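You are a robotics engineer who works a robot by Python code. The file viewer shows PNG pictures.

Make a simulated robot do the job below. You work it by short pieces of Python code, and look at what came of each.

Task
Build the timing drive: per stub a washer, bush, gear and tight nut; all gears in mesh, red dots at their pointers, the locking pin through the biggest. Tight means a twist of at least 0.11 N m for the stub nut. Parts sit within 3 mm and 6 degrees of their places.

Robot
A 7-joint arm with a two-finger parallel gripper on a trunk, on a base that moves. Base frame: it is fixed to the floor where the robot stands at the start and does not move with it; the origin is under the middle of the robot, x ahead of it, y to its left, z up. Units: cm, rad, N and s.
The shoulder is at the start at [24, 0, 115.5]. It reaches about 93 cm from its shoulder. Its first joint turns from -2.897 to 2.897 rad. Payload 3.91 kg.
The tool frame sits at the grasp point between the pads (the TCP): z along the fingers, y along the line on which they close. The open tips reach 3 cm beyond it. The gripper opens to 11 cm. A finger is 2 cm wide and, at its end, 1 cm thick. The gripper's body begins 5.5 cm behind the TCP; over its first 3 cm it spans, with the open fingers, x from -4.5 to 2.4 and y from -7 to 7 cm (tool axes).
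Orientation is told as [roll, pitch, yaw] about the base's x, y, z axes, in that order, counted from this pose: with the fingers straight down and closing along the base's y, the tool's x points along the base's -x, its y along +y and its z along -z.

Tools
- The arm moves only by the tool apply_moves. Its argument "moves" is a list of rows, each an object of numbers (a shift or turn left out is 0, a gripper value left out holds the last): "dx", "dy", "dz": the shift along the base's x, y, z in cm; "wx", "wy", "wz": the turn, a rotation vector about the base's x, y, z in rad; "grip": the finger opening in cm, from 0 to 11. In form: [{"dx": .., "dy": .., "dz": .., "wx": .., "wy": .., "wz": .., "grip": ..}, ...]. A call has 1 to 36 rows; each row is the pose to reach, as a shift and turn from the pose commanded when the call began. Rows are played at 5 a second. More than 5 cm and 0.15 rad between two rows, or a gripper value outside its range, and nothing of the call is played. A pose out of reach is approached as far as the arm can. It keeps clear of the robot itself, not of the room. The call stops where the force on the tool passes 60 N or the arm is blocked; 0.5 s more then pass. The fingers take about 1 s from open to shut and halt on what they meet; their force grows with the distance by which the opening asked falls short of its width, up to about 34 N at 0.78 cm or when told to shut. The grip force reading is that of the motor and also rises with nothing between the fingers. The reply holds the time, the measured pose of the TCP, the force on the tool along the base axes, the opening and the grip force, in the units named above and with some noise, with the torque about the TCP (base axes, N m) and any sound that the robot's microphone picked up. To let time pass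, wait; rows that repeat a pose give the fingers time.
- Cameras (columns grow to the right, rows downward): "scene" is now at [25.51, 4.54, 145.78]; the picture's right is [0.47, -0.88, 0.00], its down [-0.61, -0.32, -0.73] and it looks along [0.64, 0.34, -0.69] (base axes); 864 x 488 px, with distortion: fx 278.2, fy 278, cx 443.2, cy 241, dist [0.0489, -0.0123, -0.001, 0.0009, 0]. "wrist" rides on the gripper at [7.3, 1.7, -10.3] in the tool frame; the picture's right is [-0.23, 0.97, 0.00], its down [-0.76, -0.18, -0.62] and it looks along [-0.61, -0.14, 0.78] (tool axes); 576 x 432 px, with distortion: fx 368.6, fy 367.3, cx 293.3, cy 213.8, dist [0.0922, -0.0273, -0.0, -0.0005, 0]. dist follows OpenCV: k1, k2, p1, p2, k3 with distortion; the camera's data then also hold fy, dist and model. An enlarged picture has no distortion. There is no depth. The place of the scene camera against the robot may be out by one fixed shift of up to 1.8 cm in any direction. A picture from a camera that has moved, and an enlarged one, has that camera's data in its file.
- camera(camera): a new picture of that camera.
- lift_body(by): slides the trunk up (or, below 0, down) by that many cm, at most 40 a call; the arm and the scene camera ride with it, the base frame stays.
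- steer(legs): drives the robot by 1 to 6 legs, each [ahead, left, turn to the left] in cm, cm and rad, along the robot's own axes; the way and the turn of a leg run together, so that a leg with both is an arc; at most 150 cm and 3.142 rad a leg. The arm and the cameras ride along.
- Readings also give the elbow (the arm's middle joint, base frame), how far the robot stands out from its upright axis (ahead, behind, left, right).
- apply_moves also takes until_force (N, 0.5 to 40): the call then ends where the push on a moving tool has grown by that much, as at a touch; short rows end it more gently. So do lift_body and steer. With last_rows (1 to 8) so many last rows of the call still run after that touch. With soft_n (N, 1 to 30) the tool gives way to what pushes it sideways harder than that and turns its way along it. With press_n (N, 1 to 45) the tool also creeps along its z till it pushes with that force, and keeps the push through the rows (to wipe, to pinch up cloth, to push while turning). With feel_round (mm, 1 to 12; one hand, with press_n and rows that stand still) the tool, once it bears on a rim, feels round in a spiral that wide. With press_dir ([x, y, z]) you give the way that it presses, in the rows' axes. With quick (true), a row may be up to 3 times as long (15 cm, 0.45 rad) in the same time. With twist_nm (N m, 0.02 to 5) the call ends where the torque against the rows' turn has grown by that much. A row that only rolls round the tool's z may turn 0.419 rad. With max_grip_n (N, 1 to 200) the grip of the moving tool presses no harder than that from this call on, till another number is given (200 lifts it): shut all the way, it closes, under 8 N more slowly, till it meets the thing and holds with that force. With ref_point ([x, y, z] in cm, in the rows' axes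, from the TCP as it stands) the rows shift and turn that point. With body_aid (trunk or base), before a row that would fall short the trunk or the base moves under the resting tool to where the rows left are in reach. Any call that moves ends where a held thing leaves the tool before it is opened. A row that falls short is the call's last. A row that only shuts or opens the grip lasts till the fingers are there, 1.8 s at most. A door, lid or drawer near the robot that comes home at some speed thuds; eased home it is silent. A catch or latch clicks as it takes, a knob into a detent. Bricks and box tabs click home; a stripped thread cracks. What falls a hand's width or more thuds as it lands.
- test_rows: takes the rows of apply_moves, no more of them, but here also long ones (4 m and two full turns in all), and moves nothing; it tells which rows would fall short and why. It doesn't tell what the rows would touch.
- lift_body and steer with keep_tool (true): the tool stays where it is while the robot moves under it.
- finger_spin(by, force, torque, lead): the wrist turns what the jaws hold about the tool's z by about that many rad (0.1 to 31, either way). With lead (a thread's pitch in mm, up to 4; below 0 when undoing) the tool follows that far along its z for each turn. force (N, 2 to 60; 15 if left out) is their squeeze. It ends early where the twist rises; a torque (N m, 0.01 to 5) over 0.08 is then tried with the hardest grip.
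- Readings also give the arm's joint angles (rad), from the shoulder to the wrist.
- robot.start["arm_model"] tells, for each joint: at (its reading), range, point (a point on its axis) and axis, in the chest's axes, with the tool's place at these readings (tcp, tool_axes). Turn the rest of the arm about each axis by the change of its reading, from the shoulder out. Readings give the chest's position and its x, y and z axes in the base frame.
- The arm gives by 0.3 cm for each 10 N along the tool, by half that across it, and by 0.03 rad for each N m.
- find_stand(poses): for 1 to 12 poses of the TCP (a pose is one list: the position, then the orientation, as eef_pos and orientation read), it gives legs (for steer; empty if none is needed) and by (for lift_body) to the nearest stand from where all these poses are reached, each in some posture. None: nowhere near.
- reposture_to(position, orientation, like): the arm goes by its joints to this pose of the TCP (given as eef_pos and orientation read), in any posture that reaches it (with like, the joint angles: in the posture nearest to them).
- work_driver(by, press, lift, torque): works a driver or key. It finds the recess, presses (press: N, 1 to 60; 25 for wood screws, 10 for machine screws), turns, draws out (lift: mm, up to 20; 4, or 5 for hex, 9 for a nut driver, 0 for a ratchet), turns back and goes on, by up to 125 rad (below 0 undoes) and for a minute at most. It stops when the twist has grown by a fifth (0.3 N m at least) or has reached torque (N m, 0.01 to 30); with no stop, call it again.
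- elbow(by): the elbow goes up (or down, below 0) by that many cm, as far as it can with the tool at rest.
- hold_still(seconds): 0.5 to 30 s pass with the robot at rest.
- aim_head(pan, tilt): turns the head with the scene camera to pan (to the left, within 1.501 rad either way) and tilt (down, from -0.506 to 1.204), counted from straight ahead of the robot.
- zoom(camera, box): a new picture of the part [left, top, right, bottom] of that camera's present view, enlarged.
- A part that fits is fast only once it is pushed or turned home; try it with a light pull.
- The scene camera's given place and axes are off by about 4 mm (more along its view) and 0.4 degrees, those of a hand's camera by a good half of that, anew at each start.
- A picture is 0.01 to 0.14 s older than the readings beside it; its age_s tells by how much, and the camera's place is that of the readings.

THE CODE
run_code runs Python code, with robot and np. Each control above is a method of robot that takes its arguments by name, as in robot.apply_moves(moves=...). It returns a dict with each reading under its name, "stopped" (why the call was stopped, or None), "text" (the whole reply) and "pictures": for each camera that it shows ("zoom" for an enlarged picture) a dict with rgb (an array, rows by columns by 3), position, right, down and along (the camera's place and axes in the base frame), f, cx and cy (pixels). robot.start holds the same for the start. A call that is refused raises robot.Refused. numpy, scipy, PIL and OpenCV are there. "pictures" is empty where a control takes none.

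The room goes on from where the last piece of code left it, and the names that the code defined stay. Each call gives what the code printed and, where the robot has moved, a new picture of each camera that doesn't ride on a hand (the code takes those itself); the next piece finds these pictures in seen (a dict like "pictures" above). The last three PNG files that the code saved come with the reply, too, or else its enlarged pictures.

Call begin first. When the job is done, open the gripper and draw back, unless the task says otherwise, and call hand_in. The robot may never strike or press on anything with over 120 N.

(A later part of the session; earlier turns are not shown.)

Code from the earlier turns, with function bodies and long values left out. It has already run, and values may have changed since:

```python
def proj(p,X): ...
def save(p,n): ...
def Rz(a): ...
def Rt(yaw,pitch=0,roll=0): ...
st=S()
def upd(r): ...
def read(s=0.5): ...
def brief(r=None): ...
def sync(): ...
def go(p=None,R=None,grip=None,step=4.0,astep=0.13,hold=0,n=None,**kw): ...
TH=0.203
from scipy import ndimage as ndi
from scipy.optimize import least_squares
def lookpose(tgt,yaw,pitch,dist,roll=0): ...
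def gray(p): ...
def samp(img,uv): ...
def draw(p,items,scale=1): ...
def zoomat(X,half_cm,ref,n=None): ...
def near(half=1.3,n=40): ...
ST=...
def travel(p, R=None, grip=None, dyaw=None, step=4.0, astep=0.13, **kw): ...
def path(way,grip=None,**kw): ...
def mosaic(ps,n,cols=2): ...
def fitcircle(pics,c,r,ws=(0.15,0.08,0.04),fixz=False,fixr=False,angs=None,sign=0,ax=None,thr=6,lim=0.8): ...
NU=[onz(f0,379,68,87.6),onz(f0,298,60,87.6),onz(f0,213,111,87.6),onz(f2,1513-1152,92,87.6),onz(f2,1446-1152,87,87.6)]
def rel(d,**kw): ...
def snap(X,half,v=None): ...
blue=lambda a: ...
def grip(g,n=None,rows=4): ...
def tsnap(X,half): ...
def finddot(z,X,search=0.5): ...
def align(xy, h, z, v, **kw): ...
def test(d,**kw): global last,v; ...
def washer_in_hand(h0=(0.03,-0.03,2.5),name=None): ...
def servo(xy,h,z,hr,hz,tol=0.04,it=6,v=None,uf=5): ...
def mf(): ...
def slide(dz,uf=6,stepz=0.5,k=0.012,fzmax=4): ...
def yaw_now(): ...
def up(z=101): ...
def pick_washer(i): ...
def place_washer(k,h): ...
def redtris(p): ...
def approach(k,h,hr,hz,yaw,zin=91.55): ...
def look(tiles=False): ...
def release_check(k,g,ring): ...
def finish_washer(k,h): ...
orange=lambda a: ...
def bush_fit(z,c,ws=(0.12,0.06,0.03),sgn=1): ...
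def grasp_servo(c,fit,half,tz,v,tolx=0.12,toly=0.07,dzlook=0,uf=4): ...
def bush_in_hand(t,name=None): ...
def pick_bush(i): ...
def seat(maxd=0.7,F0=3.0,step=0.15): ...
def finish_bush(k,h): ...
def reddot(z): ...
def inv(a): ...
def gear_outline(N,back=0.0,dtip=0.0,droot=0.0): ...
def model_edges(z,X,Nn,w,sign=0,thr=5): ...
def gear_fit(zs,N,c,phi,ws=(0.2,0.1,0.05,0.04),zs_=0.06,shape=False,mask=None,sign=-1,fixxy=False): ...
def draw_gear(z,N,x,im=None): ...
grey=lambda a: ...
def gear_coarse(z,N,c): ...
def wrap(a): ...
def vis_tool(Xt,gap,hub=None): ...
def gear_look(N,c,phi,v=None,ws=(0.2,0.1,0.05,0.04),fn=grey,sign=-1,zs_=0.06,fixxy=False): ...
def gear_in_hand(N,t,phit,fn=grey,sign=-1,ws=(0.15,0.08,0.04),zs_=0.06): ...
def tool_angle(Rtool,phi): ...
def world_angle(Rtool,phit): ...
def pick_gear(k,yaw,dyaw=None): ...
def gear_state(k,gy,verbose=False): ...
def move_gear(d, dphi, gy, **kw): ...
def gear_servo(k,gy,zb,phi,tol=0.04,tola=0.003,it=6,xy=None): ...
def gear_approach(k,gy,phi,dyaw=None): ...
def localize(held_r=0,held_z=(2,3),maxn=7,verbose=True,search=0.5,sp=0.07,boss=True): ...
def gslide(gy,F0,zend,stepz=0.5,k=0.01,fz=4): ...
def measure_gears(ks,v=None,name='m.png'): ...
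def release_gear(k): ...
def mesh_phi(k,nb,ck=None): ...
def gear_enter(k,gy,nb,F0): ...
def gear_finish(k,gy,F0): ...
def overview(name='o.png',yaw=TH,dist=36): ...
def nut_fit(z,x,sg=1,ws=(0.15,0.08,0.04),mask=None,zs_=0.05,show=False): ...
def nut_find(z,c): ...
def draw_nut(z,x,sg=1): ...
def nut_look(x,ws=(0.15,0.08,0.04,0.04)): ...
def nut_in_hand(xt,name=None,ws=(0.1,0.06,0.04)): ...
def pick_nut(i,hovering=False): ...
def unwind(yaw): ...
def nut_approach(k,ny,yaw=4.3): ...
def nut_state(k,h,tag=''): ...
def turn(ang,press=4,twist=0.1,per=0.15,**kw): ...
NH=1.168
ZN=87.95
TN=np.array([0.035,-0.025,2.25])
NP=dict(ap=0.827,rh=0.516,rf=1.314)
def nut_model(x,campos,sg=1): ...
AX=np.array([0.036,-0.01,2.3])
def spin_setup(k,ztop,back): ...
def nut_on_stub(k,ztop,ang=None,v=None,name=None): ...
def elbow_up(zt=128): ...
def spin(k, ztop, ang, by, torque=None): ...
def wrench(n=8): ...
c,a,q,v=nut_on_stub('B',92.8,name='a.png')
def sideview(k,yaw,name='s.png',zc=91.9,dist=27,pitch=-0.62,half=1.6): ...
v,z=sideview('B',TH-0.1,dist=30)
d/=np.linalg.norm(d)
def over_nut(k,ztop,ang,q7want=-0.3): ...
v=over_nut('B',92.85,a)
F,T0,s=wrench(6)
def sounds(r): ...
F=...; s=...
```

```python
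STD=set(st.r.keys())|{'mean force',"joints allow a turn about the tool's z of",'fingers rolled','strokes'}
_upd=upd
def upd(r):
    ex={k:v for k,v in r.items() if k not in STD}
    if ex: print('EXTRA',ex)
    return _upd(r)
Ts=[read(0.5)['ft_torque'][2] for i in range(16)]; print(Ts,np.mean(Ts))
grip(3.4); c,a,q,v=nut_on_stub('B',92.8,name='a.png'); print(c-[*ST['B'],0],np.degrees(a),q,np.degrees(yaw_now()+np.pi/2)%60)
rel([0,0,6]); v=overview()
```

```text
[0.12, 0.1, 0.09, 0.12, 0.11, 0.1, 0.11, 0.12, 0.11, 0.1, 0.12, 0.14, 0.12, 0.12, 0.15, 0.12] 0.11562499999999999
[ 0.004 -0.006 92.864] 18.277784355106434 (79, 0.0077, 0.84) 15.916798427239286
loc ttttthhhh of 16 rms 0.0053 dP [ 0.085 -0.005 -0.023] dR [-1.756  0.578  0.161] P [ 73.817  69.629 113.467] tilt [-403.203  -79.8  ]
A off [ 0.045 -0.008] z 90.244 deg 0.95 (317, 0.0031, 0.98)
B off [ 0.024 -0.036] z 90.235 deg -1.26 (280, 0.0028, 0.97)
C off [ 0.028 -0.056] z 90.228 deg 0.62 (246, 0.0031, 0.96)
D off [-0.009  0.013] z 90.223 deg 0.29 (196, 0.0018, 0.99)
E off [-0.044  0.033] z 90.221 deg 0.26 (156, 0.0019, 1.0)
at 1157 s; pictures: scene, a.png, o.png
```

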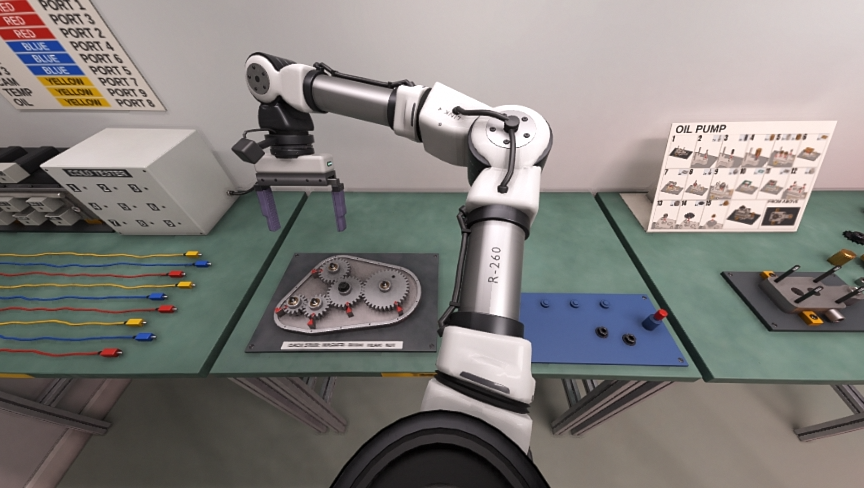

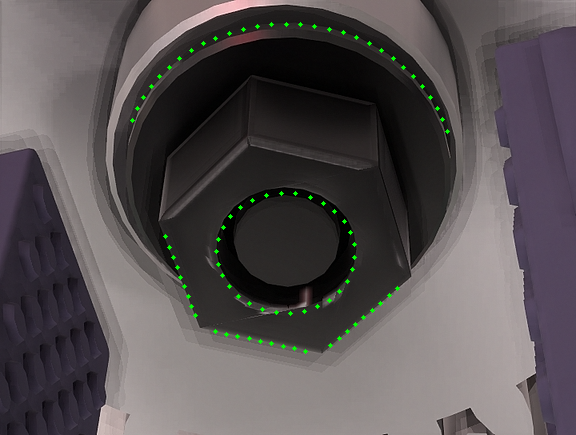

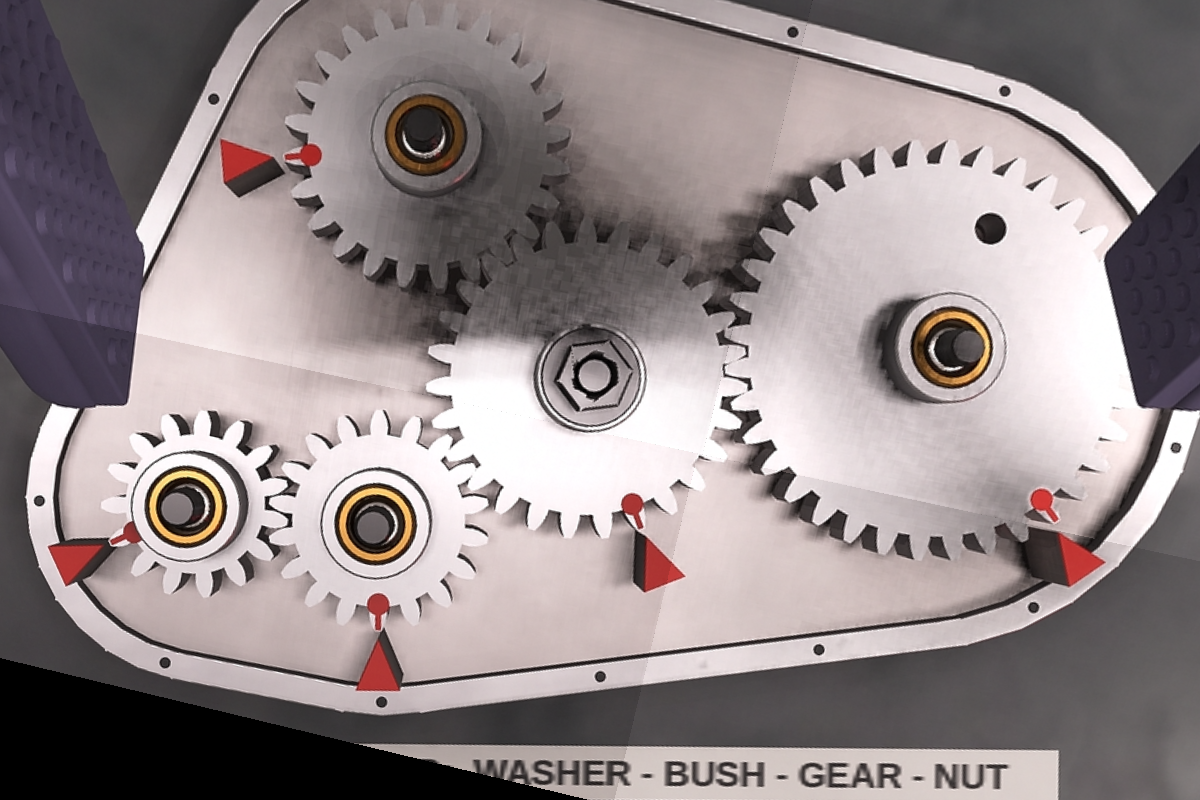

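```python
def nut_find(z,c):
    y,q=fitcircle([z],[c[0],c[1],c[2]-NH+0.04],NP['rf'],ws=(0.35,0.2,0.1,0.05),fixz=True,fixr=True,angs=near(1.4),sign=1)
    best=None
    for a in np.radians(np.arange(0,60,4)):
        x,q=nut_fit(z,[y[0],y[1],c[2],a],ws=(0.08,0.05,0.04)); sc=q[0]*q[2]/(q[1]+0.01)
        if best is None or sc>best[0]: best=(sc,x,q)
    return best[1],best[2]
def nut_in_hand(xt,name=None,ws=(0.1,0.06,0.04)):
    f,z=tsnap([0,0,2.7],1.9); gap=st.r['finger_gap']
    y,q=nut_fit(z,xt,sg=-1,ws=ws,mask=lambda X: vis_tool(X,gap+0.25))
    if name: save(draw_nut(z,y,-1),name)
    return y,q
def pick_nut(i):
    n=NU[i]; up(102); r=travel([n[0],n[1],102],Rt(TH),grip=3.3); assert not r['stopped']; elbow_up(124)
    r=go([n[0],n[1],93.0],until_force=5); assert not r['stopped']
    v,z=snap([n[0],n[1],87.3],1.9); x,q=nut_find(z,[n[0],n[1],ZN]); print('hover',x,q); save(draw_nut(z,x),'h.png'); assert q[2]>0.75
    yaw=TH+((x[3]-np.pi/2-TH+np.pi/6)%(np.pi/3)-np.pi/6)
    r=go([x[0],x[1],92.2],Rt(yaw),until_force=4); assert not r['stopped']
    v,z=snap([x[0],x[1],87.3],1.9); x,q=nut_find(z,[x[0],x[1],ZN]); t=v['Rtool'].T@(x[:3]-v['P']); print('over',t,q); assert q[2]>0.75
    e=v['Rtool']@(t-TN); rel([e[0]*0.8,e[1]*0.8,0]); r=rel([0,0,e[2]+0.15],until_force=4,step=0.7); assert not r['stopped']
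    for it in range(7):
        v,z=snap([x[0],x[1],87.3],1.9); x,q=nut_find(z,[x[0],x[1],ZN]); t=v['Rtool'].T@(x[:3]-v['P']); at=tool_angle(v['Rtool'],x[3]); ea=(at-np.pi/2+np.pi/6)%(np.pi/3)-np.pi/6
        print('at',t,'deg',round(np.degrees(ea),1),q); assert q[2]>0.7
        e=t-TN
        if (abs(e[0])<0.04 and abs(e[1])<0.09 and abs(e[2])<0.09 and abs(ea)<0.05) or it==6: break
        r=go(st.cp+v['Rtool']@e*0.7,Rz(-ea if abs(ea)>0.03 else 0)@st.cR,until_force=4); assert not r['stopped']
    grip(0,20,rows=6); brief(); assert 1.5<st.r['finger_gap']<1.78
    rel([0,0,1.0],step=0.5); rel([0,0,6])
    y,q=nut_in_hand([t[0],-0.025,t[2],np.pi/2],'a.png'); print('in hand',y,q); assert q[2]>0.7
    return y
def nut_state(k,h,tag=''):
    v=localize(1.35,(2.0,3.6),verbose=False,maxn=5); b=v['P']+v['Rtool']@h
    print(tag,'bottom',b-[*ST[k],0],'F',st.r['mean force'],'T',st.r['ft_torque'],'gap',st.r['finger_gap'],v['nf']); return v,b
def nut_touch(k,h):
    for i in range(10):
        r=rel([0,0,-0.15],until_force=5,step=0.1); v,b=nut_state(k,h)
        if st.r['mean force'][2]>2.5 or r['stopped']: return b
        e=ST[k]-b[:2]
        if b[2]>92.5 and np.hypot(*e)>0.06: rel([e[0]*0.6,e[1]*0.6,0])
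    return b
ny=pick_nut(3); v,h=nut_approach('C',ny); b=nut_touch('C',h)
```

```text
hover [76.13   8.918 87.948  0.462] (76, 0.0061, 0.95)
over [-0.155  0.126  4.493] (77, 0.0082, 0.92)
at [-0.112  0.219  2.135] deg 1.8 (78, 0.0092, 0.91)
at [-0.103  0.08   2.364] deg -0.4 (77, 0.01, 0.86)
at [-0.005 -0.03   2.194] deg -23.0 (75, 0.0083, 0.93)
at [ 0.113 -0.102  2.242] deg 19.6 (77, 0.0062, 0.96)
at [ 0.044 -0.07   2.291] deg 5.9 (76, 0.009, 0.87)
at [ 0.014 -0.053  2.232] deg -1.7 (81, 0.0086, 0.9)
t 1178.5 p [76.07, 8.91, 90.19] o [0.003, -0.002, -0.133] F [0.0, -0.3, -0.1] T [0.03, 0.03, 0.01] gap 1.81 gf 19.1 stop None
Traceback (most recent call last):
  File "code87", line 42, in <module>
    ny=pick_nut(3); v,h=nut_approach('C',ny); b=nut_touch('C',h)
  File "code87", line 28, in pick_nut
    grip(0,20,rows=6); brief(); assert 1.5<st.r['finger_gap']<1.78
                                       ^^^^^^^^^^^^^^^^^^^^^^^^^^^
AssertionError
at 1179 s; pictures: scene, h.png
```

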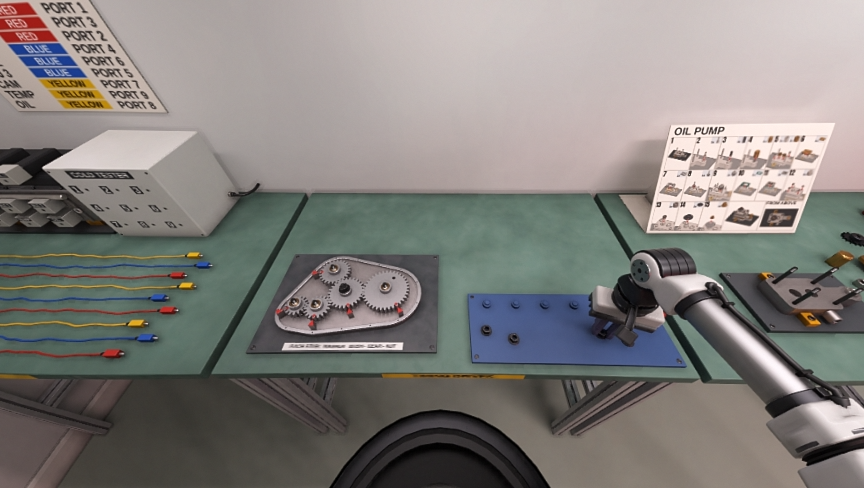

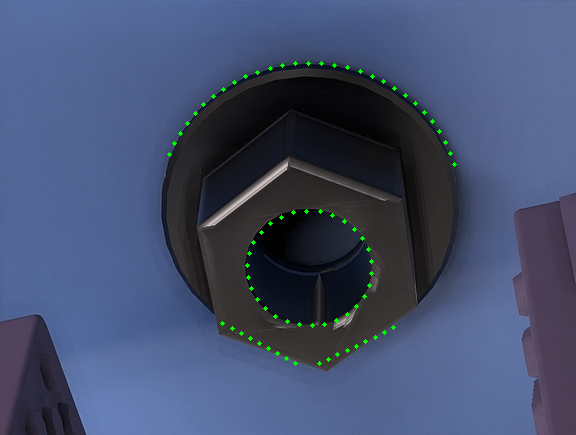

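```python
def hex_angle(z,c,sg=1,mask=None):
    A=np.radians(np.arange(0,60,0.5)); sc=[]; G=gray(z); d=np.array(c[:2])-z['position'][:2]; ad=np.arctan2(d[1],d[0]); s=np.linspace(-0.42,0.42,15)
    for a in A:
        tot=0
        for k in range(6):
            b=a+k*np.pi/3; n=np.array([np.cos(b),np.sin(b),0]); t=np.array([-n[1],n[0],0])
            X=np.array(c[:3])+NP['ap']*n+s[:,None]*t-[0,0,0.04*sg]; best=0
            for o in (-0.03,-0.015,0,0.015,0.03):
                I1=samp(G,proj(z,X+(o+0.015)*n)); I0=samp(G,proj(z,X+(o-0.015)*n)); g=np.sqrt(np.linalg.norm(I1-I0,axis=1))
                best=max(best,g.mean())
            tot+=best
        sc.append(tot)
    sc=ndi.gaussian_filter1d(np.array(sc),3,mode='wrap'); return A[np.argmax(sc)],round(float(sc.max()/np.median(sc)),2)
def nut_find(z,c):
    y,q=fitcircle([z],[c[0],c[1],c[2]-NH+0.04],NP['rf'],ws=(0.35,0.2,0.1,0.05),fixz=True,fixr=True,angs=near(1.4),sign=1)
    x,q=nut_fit(z,[y[0],y[1],c[2],0],ws=(0.08,0.05))
    for i in range(2):
        a,cf=hex_angle(z,x[:3]); x,q=nut_fit(z,[x[0],x[1],c[2],a],ws=(0.05,0.04))
    return x,q+(cf,round(float(np.degrees(a)),1),round(float(np.degrees(x[3])),1))
grip(3.3); v,z=snap([76.13,8.92,87.3],1.9); x,q=nut_find(z,[76.13,8.92,ZN]); print(x,q,np.degrees(yaw_now()+np.pi/2)%60); save(draw_nut(z,x),'h.png')
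```

```text
[76.101  8.915 87.958  0.505] (82, 0.0098, 0.83, 1.69, 36.5, 29.0) 22.381098291722083
at 1180 s; pictures: scene, h.png
```

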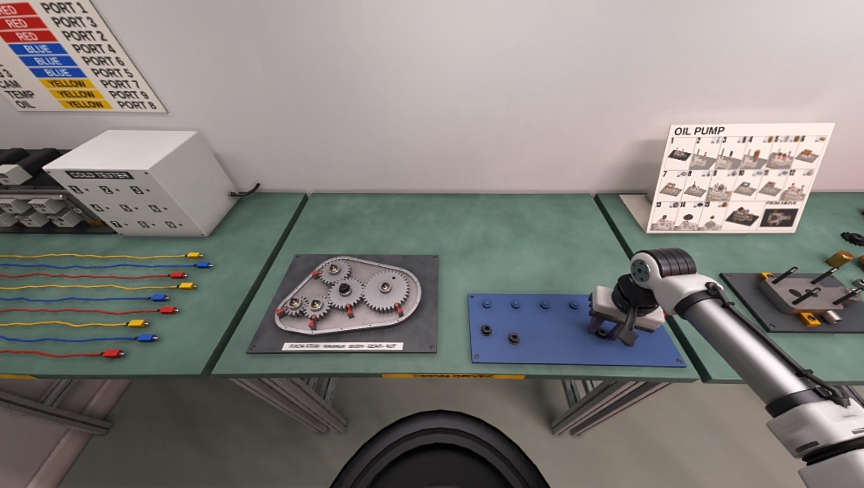

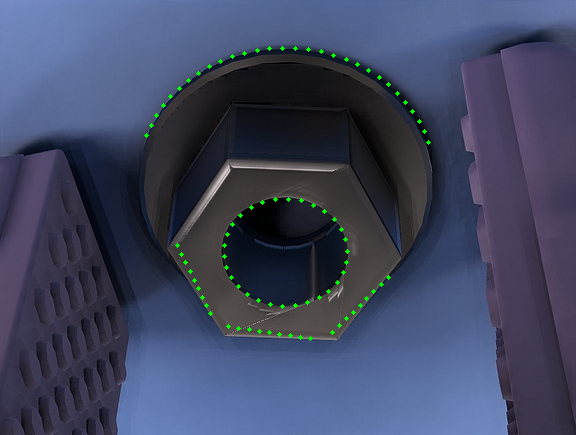

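```python
def nut_fit(z,x,sg=1,ws=(0.15,0.08,0.04),mask=None,zs_=0.05,show=False):
    x=np.array(x,float); z0=x[2]; o=z['position']
    for w in ws:
        X,Nn,T=nut_model(x,o,sg); E,ok=model_edges(z,X,Nn,w)
        if mask is not None: ok&=mask(X)
        L=(X-x[:3])[ok]; NL=Nn[ok]; D=(E-o)[ok]; T=T[ok]; a0=x[3]; hx=(T==0)[:,None]
        def f(y):
            Rr=Rz(y[3]-a0).T; Xm=np.where(hx,L@Rr,L)+y[:3]; Nm=np.where(hx,NL@Rr,NL); Q=o+D*((Xm[:,2]-o[2])/D[:,2])[:,None]; return ((Q-Xm)*Nm).sum(1)
        def g(y):
            e=f(y); s=w/4; e=np.sign(e)*s*np.sqrt(np.log1p((e/s)**2)); return np.append(e/0.005/np.sqrt(len(e)),[(y[2]-z0)/zs_,(y[3]-a0)/0.3])
        x=least_squares(g,x).x
    e=f(x)
    if show: print([(t,int((T==t).sum()),round(float(np.median(e[T==t])),3)) for t in range(3) if (T==t).any()])
    return x,(len(e),round(float(np.median(abs(e))),4),round(float(np.mean(abs(e)<0.025)),2))
def nut_grasp(x):
    for it in range(7):
        v,z=snap([x[0],x[1],87.3],1.9); x,q=nut_find(z,[x[0],x[1],ZN]); t=v['Rtool'].T@(x[:3]-v['P']); at=tool_angle(v['Rtool'],x[3]); ea=(at-np.pi/2+np.pi/6)%(np.pi/3)-np.pi/6
        print('at',t,'deg',round(np.degrees(ea),1),q); assert q[2]>0.7
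        e=t-TN
        if (abs(e[0])<0.04 and abs(e[1])<0.09 and abs(e[2])<0.09 and abs(ea)<0.04) or it==6: break
        r=go(st.cp+v['Rtool']@e*0.7,Rz(-ea if abs(ea)>0.025 else 0)@st.cR,until_force=4); assert not r['stopped']
    grip(0,20,rows=6); brief(); assert 1.5<st.r['finger_gap']<1.72
    rel([0,0,1.0],step=0.5); rel([0,0,6])
    y,q=nut_in_hand([t[0],-0.025,t[2],np.pi/2],'a.png'); print('in hand',y,q); assert q[2]>0.7
    return y
def pick_nut(i):
    n=NU[i]; up(102); r=travel([n[0],n[1],102],Rt(TH),grip=3.3); assert not r['stopped']; elbow_up(124)
    r=go([n[0],n[1],93.0],until_force=5); assert not r['stopped']
    v,z=snap([n[0],n[1],87.3],1.9); x,q=nut_find(z,[n[0],n[1],ZN]); print('hover',x,q); save(draw_nut(z,x),'h.png'); assert q[2]>0.75
    yaw=TH+((x[3]-np.pi/2-TH+np.pi/6)%(np.pi/3)-np.pi/6)
    r=go([x[0],x[1],92.2],Rt(yaw),until_force=4); assert not r['stopped']
    v,z=snap([x[0],x[1],87.3],1.9); x,q=nut_find(z,[x[0],x[1],ZN]); t=v['Rtool'].T@(x[:3]-v['P']); print('over',t,q); assert q[2]>0.75
    e=v['Rtool']@(t-TN); rel([e[0]*0.8,e[1]*0.8,0]); r=rel([0,0,e[2]+0.15],until_force=4,step=0.7); assert not r['stopped']
    return nut_grasp(x)
x,q=nut_find(z,[76.13,8.92,ZN]); print(x,q); nut_fit(z,x,ws=(0.04,),show=True)
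ny=nut_grasp(x); v,h=nut_approach('C',ny); b=nut_touch('C',h)
```

```text
[76.099  8.915 87.962  0.553] (83, 0.0111, 0.76, 1.71, 36.5, 31.7)
[(0, 20, 0.017), (1, 30, 0.008), (2, 30, -0.001)]
at [ 0.008 -0.005  2.226] deg -19.5 (82, 0.0108, 0.8, 1.69, 36.5, 41.9)
at [0.03  0.053 2.182] deg 6.7 (87, 0.011, 0.9, 1.7, 36.5, 35.0)
at [-0.034 -0.047  2.261] deg -7.1 (85, 0.0111, 0.85, 1.64, 36.5, 42.3)
at [0.098 0.062 2.137] deg 5.0 (87, 0.006, 0.92, 1.7, 36.5, 37.1)
at [-0.037  0.001  2.315] deg -5.0 (84, 0.0115, 0.82, 1.64, 36.5, 42.3)
at [ 0.065 -0.004  2.205] deg 3.1 (87, 0.0101, 0.9, 1.71, 36.5, 38.8)
at [ 0.044 -0.015  2.355] deg -5.4 (83, 0.0118, 0.8, 1.63, 36.5, 44.6)
t 1190.3 p [76.26, 8.98, 90.29] o [0.0, -0.005, 0.162] F [0.1, -0.4, 0.4] T [-0.05, -0.01, -0.02] gap 1.63 gf 18.8 stop None
in hand [ 0.042 -0.015  2.35   1.435] (51, 0.0085, 0.94)
[0.286, 1.642, -1.489, 1.656, 1.651, -1.648, -2.721] [5.76, -0.175]
loc hthhh of 7 rms 0.0039 dP [-0.024 -0.035 -0.01 ] dR [1.23  0.11  0.796] P [78.221 73.523 96.984] tilt [-2.256 -0.501]
align d [ 0.071 -0.048 -0.525]
  servo e [-0.054  0.026 -0.081]
  servo e [ 0.069 -0.049 -0.08 ]
  servo e [ 0.043  0.049 -0.067]
  servo e [-0.039 -0.071 -0.054]
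  servo e [ 0.002  0.043 -0.045]
  servo e [ 0.028 -0.066 -0.032]
  servo e [ 0.026 -0.063 -0.126]
 bottom [-0.009 -0.033 92.953] F [0.08, -0.05, 0.07] T [0.0, -0.01, 0.02] gap 1.63 ththh
 bottom [-0.005 -0.032 92.797] F [-0.2, 0.18, -0.46] T [-0.04, 0.02, 0.0] gap 1.63 ththh
 bottom [ 0.057 -0.032 92.65 ] F [-0.27, 0.05, 0.14] T [0.03, -0.04, -0.02] gap 1.63 hthh
 bottom [ 0.   -0.03 92.49] F [0.28, 0.19, -0.3] T [0.01, 0.01, -0.02] gap 1.63 ththh
 bottom [-0.002 -0.028 92.339] F [0.34, -0.25, 0.11] T [0.01, -0.01, -0.03] gap 1.63 thhh
 bottom [-0.009 -0.018 92.222] F [-0.35, 0.06, 2.77] T [0.0, 0.02, -0.01] gap 1.63 thhh
at 1217 s; pictures: scene, a.png
```

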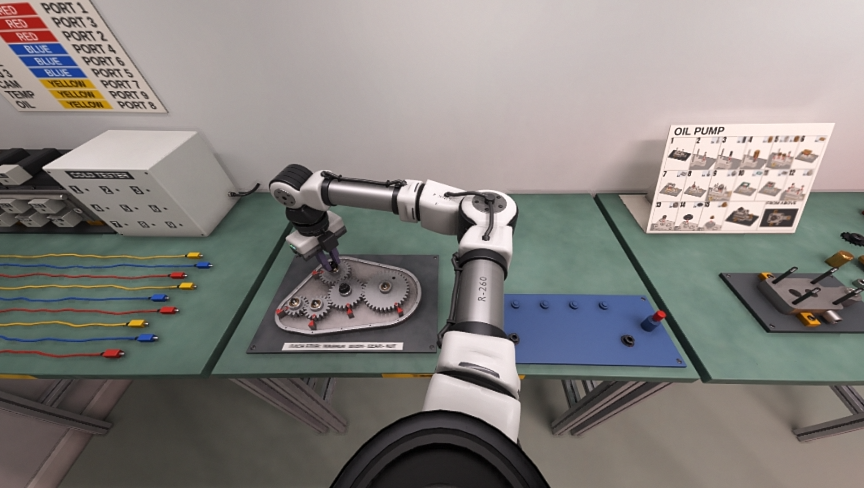

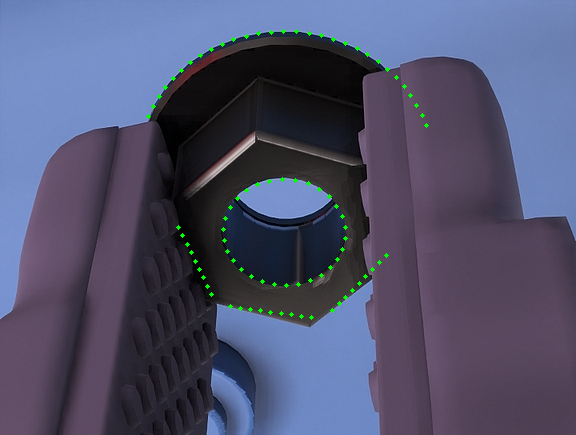

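```python
NP['ap']=0.848
def nut_find(z,c):
    y,q=fitcircle([z],[c[0],c[1],c[2]-NH+0.04],NP['rf'],ws=(0.35,0.2,0.1,0.05),fixz=True,fixr=True,angs=near(1.4),sign=1)
    x,q=nut_fit(z,[y[0],y[1],c[2],0],ws=(0.08,0.05))
    for i in range(2):
        a,cf=hex_angle(z,x[:3]); x,q=nut_fit(z,[x[0],x[1],c[2],a],ws=(0.05,0.04))
    a2=x[3]; x[3]=a
    return x,q+(cf,round(float(np.degrees(a)),1),round(float(np.degrees(a2)),1))
def nut_on_stub(k,ztop,v=None,name=None):
    v=v or localize(verbose=False,maxn=5); z=zoomat([*ST[k],ztop-0.5],1.7,v['fc']); gap=st.r['finger_gap']; o=z['position']; best=None
    mask=lambda X: vis_tool((X-v['P'])@v['Rtool'],gap+0.25); a0=(yaw_now()+np.pi/2)
    for dz in (0,-0.15,0.15,0.3):
        try: x,q=nut_fit(z,[*ST[k],ztop+dz,a0],ws=(0.07,0.04),mask=mask,zs_=0.02)
        except Exception: continue
        if best is None or q[0]*q[2]/(q[1]+0.01)>best[0]: best=(q[0]*q[2]/(q[1]+0.01),x,q)
    _,x,q=best; a,cf=hex_angle(z,x[:3]); x[3]=a; d=x[:3]-o; s=((ST[k]-o[:2])@d[:2])/(d[:2]@d[:2]); c=o+s*d
    if name: save(draw_nut(z,x),name)
    print('nut',k,c-[*ST[k],0],'angle',round(float(np.degrees(a)),1),'fingers',round(float(np.degrees(yaw_now()+np.pi/2)%60),1),q,cf)
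    return c,a,q,v
def first_turn(k,h):
    elbow_up(128); zs=[]
    for i in range(3):
        r=turn(1.75); v,b=nut_state(k,h); zs.append(b[2])
        assert not r['stopped'],r['text']
    assert zs[-1]<92.2 and 0.04<zs[0]-zs[2]<0.16,zs
    rel([0,0,0.1]); grip(3.2); elbow_up(128)
    return nut_on_stub(k,zs[-1]+NH,name='a.png')
c,a,q,v=first_turn('C',h)
r=spin('C',c[2],a,12); c,a,q,v=nut_on_stub('C',c[2]-0.28,name='a.png')
```

```text
bottom [-0.014  0.015 92.151] F [0.13, -0.63, 2.94] T [-0.01, 0.02, 0.0] gap 1.63 h
 bottom [ 0.011  0.007 92.131] F [0.55, -0.21, 5.27] T [-0.01, 0.02, 0.01] gap 1.63 hhhh
 bottom [ 0.012 -0.022 92.082] F [0.27, 0.26, 3.18] T [0.0, 0.01, 0.02] gap 1.63 hth
nut C [ 0.007  0.003 93.306] angle 35.5 fingers 35.4 (83, 0.0073, 0.93) 1.89
  servo e [-0.025  0.023  0.076]
{'stopped': None, 'eef_pos': [78.16, 73.53, 95.5], 'ft_torque': [-0.02, 0.0, -0.05], 'finger_gap': 2.66, 'elbow': [72.43, 40.43, 102.29], 'fingers rolled': 12.008, 'strokes': 5}
, tilt: [0.002, 0.801]
fingers rolled: 12.008
strokes: 5
nut C [-0.005 -0.006 93.014] angle 8.0 fingers 7.5 (82, 0.0046, 0.87) 1.96
at 1282 s; pictures: scene, a.png
```

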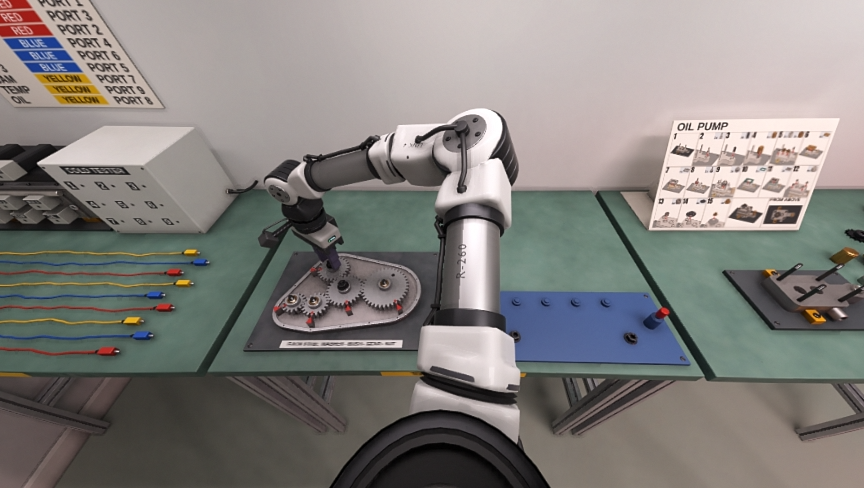

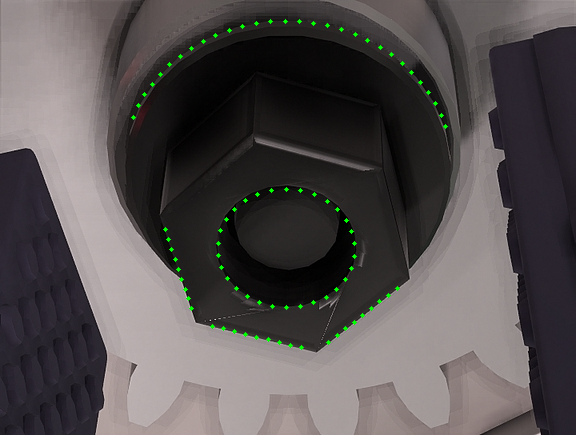

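```python
r=spin('C',c[2],a,11,0.16); c,a,q,v=nut_on_stub('C',92.85,name='a.png')
def regrip(k,c,a,q7want=-0.5):
    q7=st.r['joint angles'][6]; y0=yaw_now(); want=y0+(q7-q7want); y=want+((a-np.pi/2-want+np.pi/6)%(np.pi/3)-np.pi/6); back=y-y0
    grip(3.2); n=int(abs(back)/0.13)+1; path([(st.cp.copy(),Rz(back*(i+1)/n)@st.cR) for i in range(n)]); elbow_up(); go(st.cp,Rt(y))
    v=servo(ST[k],AX,c[2],1.35,(2.0,3.6),tol=0.06,it=4); grip(0,200,rows=6); print('gripped',st.r['finger_gap'],st.o)
def tstep(ang,n,reads=8):
    t0=st.r['time_s']; r=upd(robot.apply_moves(moves=[dict(wz=float(-ang*(i+1)/n)) for i in range(n)])); sync(); t1=r['time_s']; T=[r['ft_torque'][2]]+[read(0.5)['ft_torque'][2] for i in range(reads)]
    print('turn',ang,'rows',n,'dt',round(t1-t0,1),'yaw',st.o[2],'Tz',T,'rest',round(float(np.mean(T[3:])),3),'gap',st.r['finger_gap'],'F',st.r['mean force']); return T
regrip('C',c,a)
tstep(0.1,30); tstep(0.1,30); tstep(0.1,8); tstep(0.1,1); tstep(0.1,30)
```

```text
servo e [ 0.018  0.026 -0.106]
{'stopped': 'the twist at the wrist rose to the torque asked for', 'eef_pos': [78.27, 73.58, 95.09], 'ft_torque': [0.0, -0.03, -0.02], 'finger_gap': 2.64, 'elbow': [72.66, 39.69, 103.46], 'fingers rolled': 7.941, 'strokes': 5}
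, tilt: [0.002, 0.801]
fingers rolled: 7.941
strokes: 5
stopped: the twist at the wrist rose to the torque asked for
nut C [ 0.002 -0.006 92.814] angle 2.0 fingers 1.4 (85, 0.0052, 0.88) 1.73
  servo e [-0.076 -0.069 -0.189]
  servo e [0.069 0.03  0.061]
  servo e [0.069 0.03  0.057]
  servo e [-0.027  0.011  0.053]
gripped 1.61 [-0.003  0.002  1.61 ]
turn 0.1 rows 30 dt 6.1 yaw 1.515 Tz [0.12, 0.09, 0.04, 0.07, 0.03, 0.05, 0.09, 0.04, 0.07] rest 0.058 gap 1.61 F [-2.55, -0.84, 0.22]
turn 0.1 rows 30 dt 6.0 yaw 1.414 Tz [0.12, 0.08, 0.09, 0.11, 0.06, 0.05, 0.04, 0.05, 0.08] rest 0.065 gap 1.61 F [-3.13, -0.01, 0.02]
turn 0.1 rows 8 dt 1.8 yaw 1.306 Tz [0.24, 0.11, 0.09, 0.09, 0.07, 0.07, 0.11, 0.07, 0.08] rest 0.082 gap 1.61 F [-2.92, -0.6, -1.87]
turn 0.1 rows 1 dt 0.6 yaw 1.209 Tz [0.26, 0.08, 0.08, 0.08, 0.1, 0.08, 0.07, 0.08, 0.06] rest 0.078 gap 1.61 F [-1.33, 2.8, 0.15]
turn 0.1 rows 30 dt 6.3 yaw 1.112 Tz [0.19, 0.12, 0.11, 0.06, 0.1, 0.08, 0.07, 0.05, 0.06] rest 0.07 gap 1.61 F [-0.6, 3.07, 1.69]
at 1378 s; pictures: scene, a.png
```

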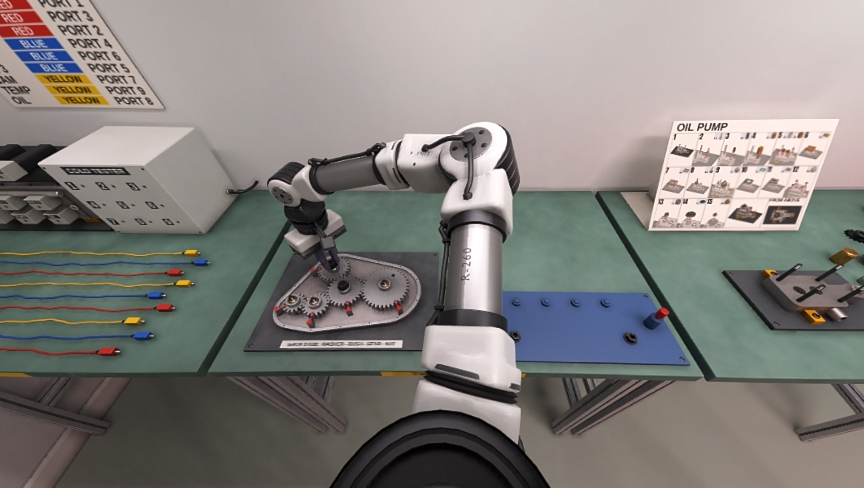

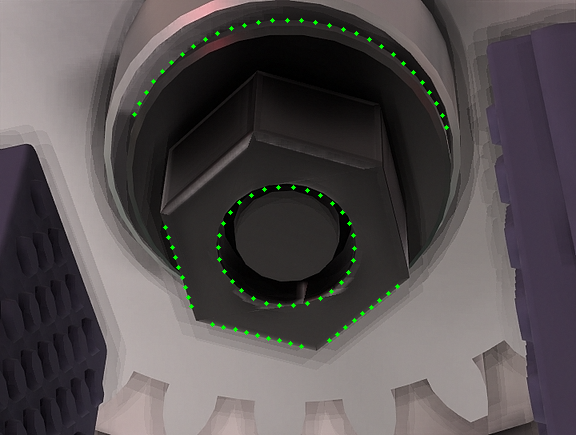

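```python
def firm(target=0.37,maxn=14):
    hist=[]
    for i in range(maxn):
        r=upd(robot.apply_moves(moves=[dict(wz=-0.05),dict(wz=-0.1)])); sync(); hist.append(r['ft_torque'][2]); read(0.5)
        if len(hist)>2 and max(hist[-2:])<0.5*max(hist): print('twist dropped!'); break
        if hist[-1]>=target+0.03 or (len(hist)>1 and np.mean(hist[-2:])>=target): break
    T=[read(0.5)['ft_torque'][2] for i in range(10)]
    print('twist',hist,'rest',round(float(np.mean(T)),3),'gap',st.r['finger_gap'],'F',st.r['mean force']); return hist
firm(); grip(3.4); NA={}
c,a,q,v=nut_on_stub('C',92.82,name='a.png'); NA['C']=(a,st.r['time_s'])
NA['B']=(np.radians(18.3),1155)
rel([0,0,6]); v=overview()
def nut_angles(v,ks):
    for k in ks:
        z=zoomat([*ST[k],92.5],1.7,v['fc']); a,cf=hex_angle(z,[*ST[k],92.83]); print(k,'angle',round(float(np.degrees(a)),1),'was',round(float(np.degrees(NA[k][0])),1),'at',NA[k][1],'now',st.r['time_s'],cf)
nut_angles(v,'BC')
```

```text
twist [0.22, 0.28, 0.29, 0.36, 0.37, 0.37] rest 0.1 gap 1.62 F [0.04, 3.44, 0.09]
nut C [ 0.002 -0.009 92.805] angle 1.0 fingers 59.1 (84, 0.0057, 0.94) 1.76
loc tttthhhhh of 16 rms 0.0052 dP [-0.027  0.014 -0.054] dR [-0.18   0.999  0.557] P [ 73.696  69.513 113.45 ] tilt [-399.799  -87.621]
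A off [ 0.044 -0.007] z 90.235 deg 0.79 (322, 0.0027, 0.98)
B off [-0.004 -0.026] z 90.23 deg 0.32 (270, 0.0027, 0.97)
C off [ 0.04  -0.024] z 90.225 deg -1.72 (240, 0.003, 0.97)
D off [-0.011  0.011] z 90.224 deg 0.21 (197, 0.0017, 0.99)
E off [-0.041  0.032] z 90.228 deg 0.25 (152, 0.0016, 1.0)
B angle 19.0 was 18.3 at 1155 now 1395.2 1.39
C angle 2.0 was 1.0 at 1392.6 now 1395.2 1.41
at 1395 s; pictures: scene, a.png, o.png
```

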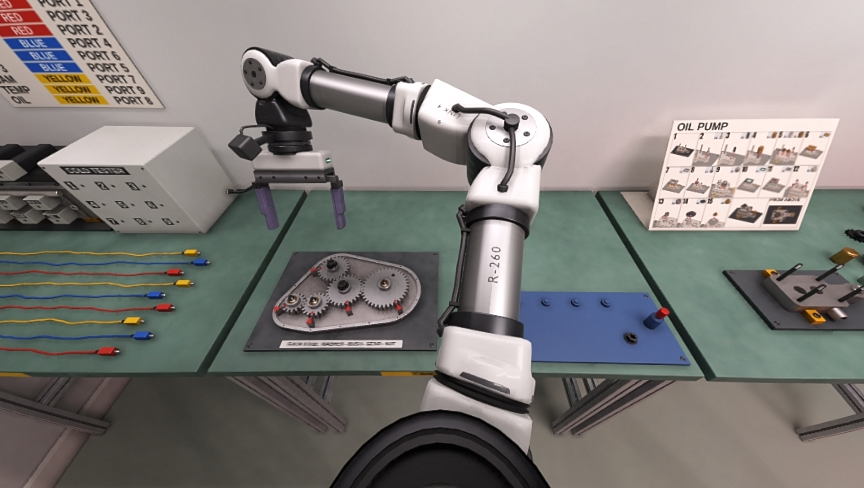

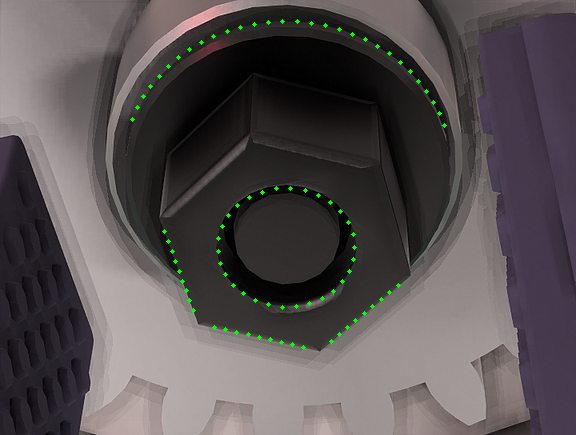

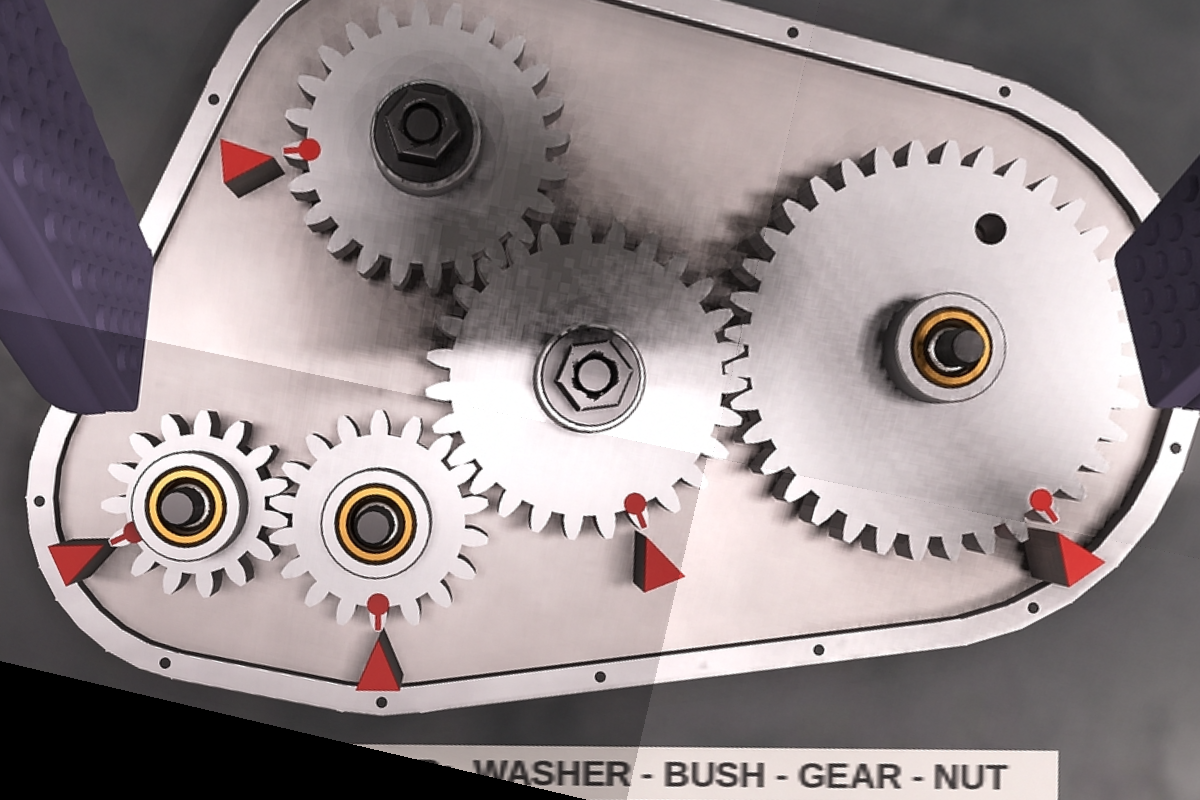

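```python
ny=pick_nut(4); v,h=nut_approach('D',ny); b=nut_touch('D',h)
assert b[2]<92.35, b
c,a,q,v=first_turn('D',h)
```

```text
hover [75.514  3.535 87.953  0.899] (83, 0.0051, 0.99, 1.66, 51.5, 51.4)
over [-0.101 -0.098  4.4  ] (86, 0.0053, 0.99, 1.7, 51.5, 51.3)
at [ 0.086 -0.03   2.32 ] deg -0.5 (87, 0.0042, 0.98, 1.69, 51.5, 51.3)
at [ 0.018 -0.035  2.314] deg -0.5 (87, 0.006, 0.97, 1.67, 51.5, 51.3)
t 1411.8 p [75.62, 3.57, 90.25] o [-0.002, -0.002, 0.375] F [-0.1, -0.8, -0.4] T [-0.01, 0.01, 0.0] gap 1.67 gf 19.1 stop None
in hand [ 0.014 -0.018  2.301  1.544] (58, 0.0088, 0.98)
[0.3, 1.634, -1.464, 1.955, 1.662, -1.644, -2.442] [5.585, -0.524]
loc h of 1 rms 0.0003 dP [ 0.029  0.082 -0.015] dR [ 0.08  -0.065 -0.086] P [67.927 72.617 97.222] tilt [3.524 4.496]
align d [ 0.191  0.037 -0.814]
  servo e [-0.087 -0.107  0.103]
  servo e [0.012 0.008 0.049]
 bottom [ 0.105  0.014 92.817] F [0.1, -0.43, -0.42] T [0.01, 0.0, -0.01] gap 1.67 h
 bottom [ 0.093 -0.053 92.598] F [-0.63, 0.15, 0.24] T [0.01, 0.0, 0.02] gap 1.67 h
 bottom [-0.007  0.021 92.503] F [0.24, 0.1, -0.26] T [0.02, -0.01, -0.04] gap 1.67 h
 bottom [-0.029  0.001 92.194] F [0.27, -0.73, -1.99] T [-0.06, 0.0, -0.01] gap 1.63 h
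 bottom [-0.032  0.    92.191] F [-0.12, -0.17, 1.88] T [-0.05, 0.0, 0.02] gap 1.63 h
 bottom [-0.032 -0.003 92.194] F [0.52, -0.56, 7.17] T [-0.08, 0.05, -0.03] gap 1.63 h
 bottom [-0.     0.005 92.196] F [0.41, 0.11, 5.25] T [-0.07, 0.01, 0.0] gap 1.63 thh
 bottom [ 0.007  0.001 92.155] F [0.04, 0.2, 3.17] T [0.01, 0.02, 0.01] gap 1.63 ttthh
 bottom [ 0.002 -0.012 92.106] F [1.2, 0.34, 5.76] T [0.03, 0.02, 0.03] gap 1.63 tth
nut D [-0.005 -0.002 93.304] angle 35.5 fingers 36.0 (85, 0.0112, 0.91) 1.54
at 1449 s; pictures: scene, h.png, a.png
```

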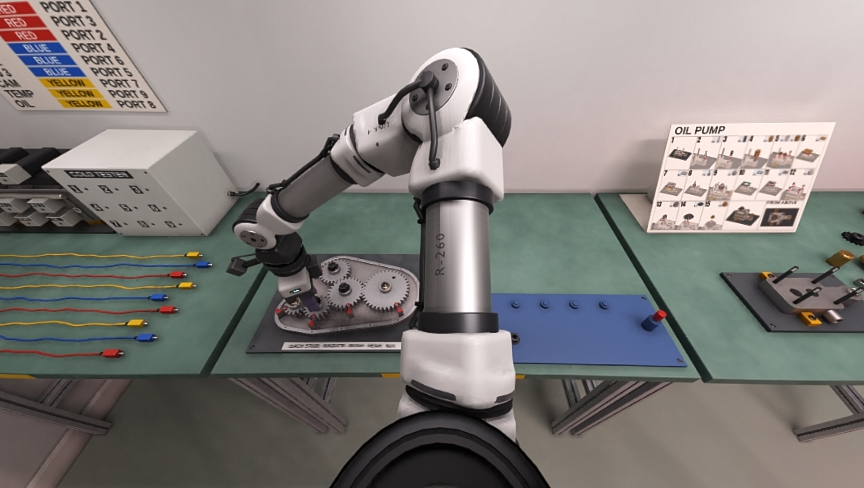

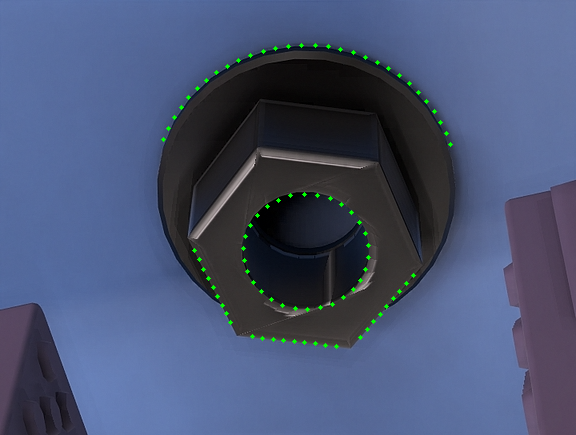

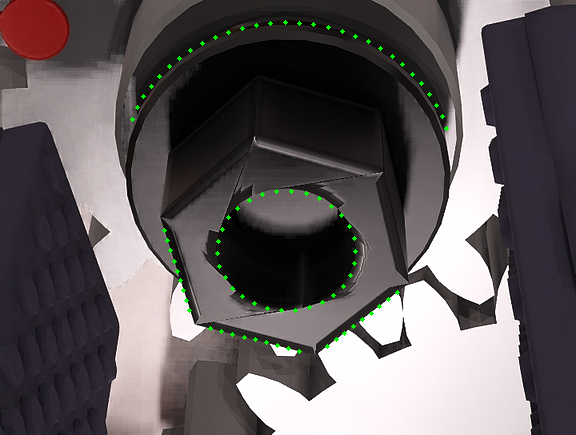

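```python
def run_down(k,c,a):
    r=spin(k,c[2],a,12); c,a,q,v=nut_on_stub(k,c[2]-0.28,name='a.png'); assert not r['stopped'] and abs(c[2]-93.02)<0.12
    r=spin(k,c[2],a,11,0.16); c,a,q,v=nut_on_stub(k,92.83,name='a.png'); assert r['stopped'] and abs(c[2]-92.83)<0.08
    regrip(k,c,a); firm(0.38); grip(3.4)
    c,a,q,v=nut_on_stub(k,92.82,name='a.png'); NA[k]=(a,st.r['time_s'])
    rel([0,0,6])
run_down('D',c,a); v=overview(); nut_angles(v,'BCD')
```

```text
servo e [-0.008  0.074  0.018]
  servo e [-0.014 -0.069  0.09 ]
  servo e [-0.015 -0.066  0.087]
  servo e [ 0.093 -0.032  0.086]
{'stopped': None, 'eef_pos': [68.15, 72.71, 95.34], 'ft_torque': [0.0, -0.03, -0.04], 'finger_gap': 2.68, 'elbow': [71.97, 39.77, 101.67], 'fingers rolled': 12.008, 'strokes': 5}
, tilt: [0.002, 0.801]
fingers rolled: 12.008
strokes: 5
nut D [-0.004 -0.005 93.019] angle 8.5 fingers 8.2 (84, 0.0066, 0.86) 1.84
  servo e [-0.023 -0.013  0.036]
{'stopped': 'the twist at the wrist rose to the torque asked for', 'eef_pos': [68.04, 72.76, 95.25], 'ft_torque': [0.01, -0.01, -0.02], 'finger_gap': 2.64, 'elbow': [72.44, 38.84, 103.72], 'fingers rolled': 8.186, 'strokes': 5}
, tilt: [0.002, 0.801]
fingers rolled: 8.186
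strokes: 5
stopped: the twist at the wrist rose to the torque asked for
nut D [ 0.001 -0.    92.806] angle 0.0 fingers 59.9 (78, 0.0104, 0.76) 1.8
  servo e [-0.003 -0.038 -0.28 ]
  servo e [-0.037  0.066  0.023]
  servo e [0.014 0.028 0.023]
gripped 1.58 [-0.002 -0.004  2.615]
twist [0.18, 0.21, 0.22, 0.25, 0.26, 0.27, 0.3, 0.34, 0.32, 0.3, 0.33, 0.37, 0.34, 0.46] rest 0.136 gap 1.63 F [0.53, -0.47, -0.14]
nut D [ 0.006 -0.004 92.795] angle 43.5 fingers 39.7 (78, 0.0122, 0.81) 1.86
loc ttttthhhh of 15 rms 0.0054 dP [0.111 0.011 0.048] dR [-0.112  1.122  0.064] P [ 73.47   69.807 113.505] tilt [-403.519  -85.308]
A off [ 0.046 -0.006] z 90.252 deg 0.76 (312, 0.0032, 0.98)
B off [-0.005 -0.026] z 90.229 deg 0.41 (277, 0.0029, 0.97)
C off [ 0.039 -0.021] z 90.224 deg -1.7 (239, 0.0029, 0.97)
D off [-0.021  0.018] z 90.215 deg -2.29 (196, 0.002, 0.99)
E off [-0.012  0.031] z 90.219 deg 1.23 (152, 0.0019, 0.99)
B angle 19.0 was 18.3 at 1155 now 1586.8 1.46
C angle 1.5 was 1.0 at 1392.6 now 1586.8 1.45
D angle 43.5 was 43.5 at 1583.0 now 1586.8 1.6
at 1587 s; pictures: scene, a.png, o.png
```

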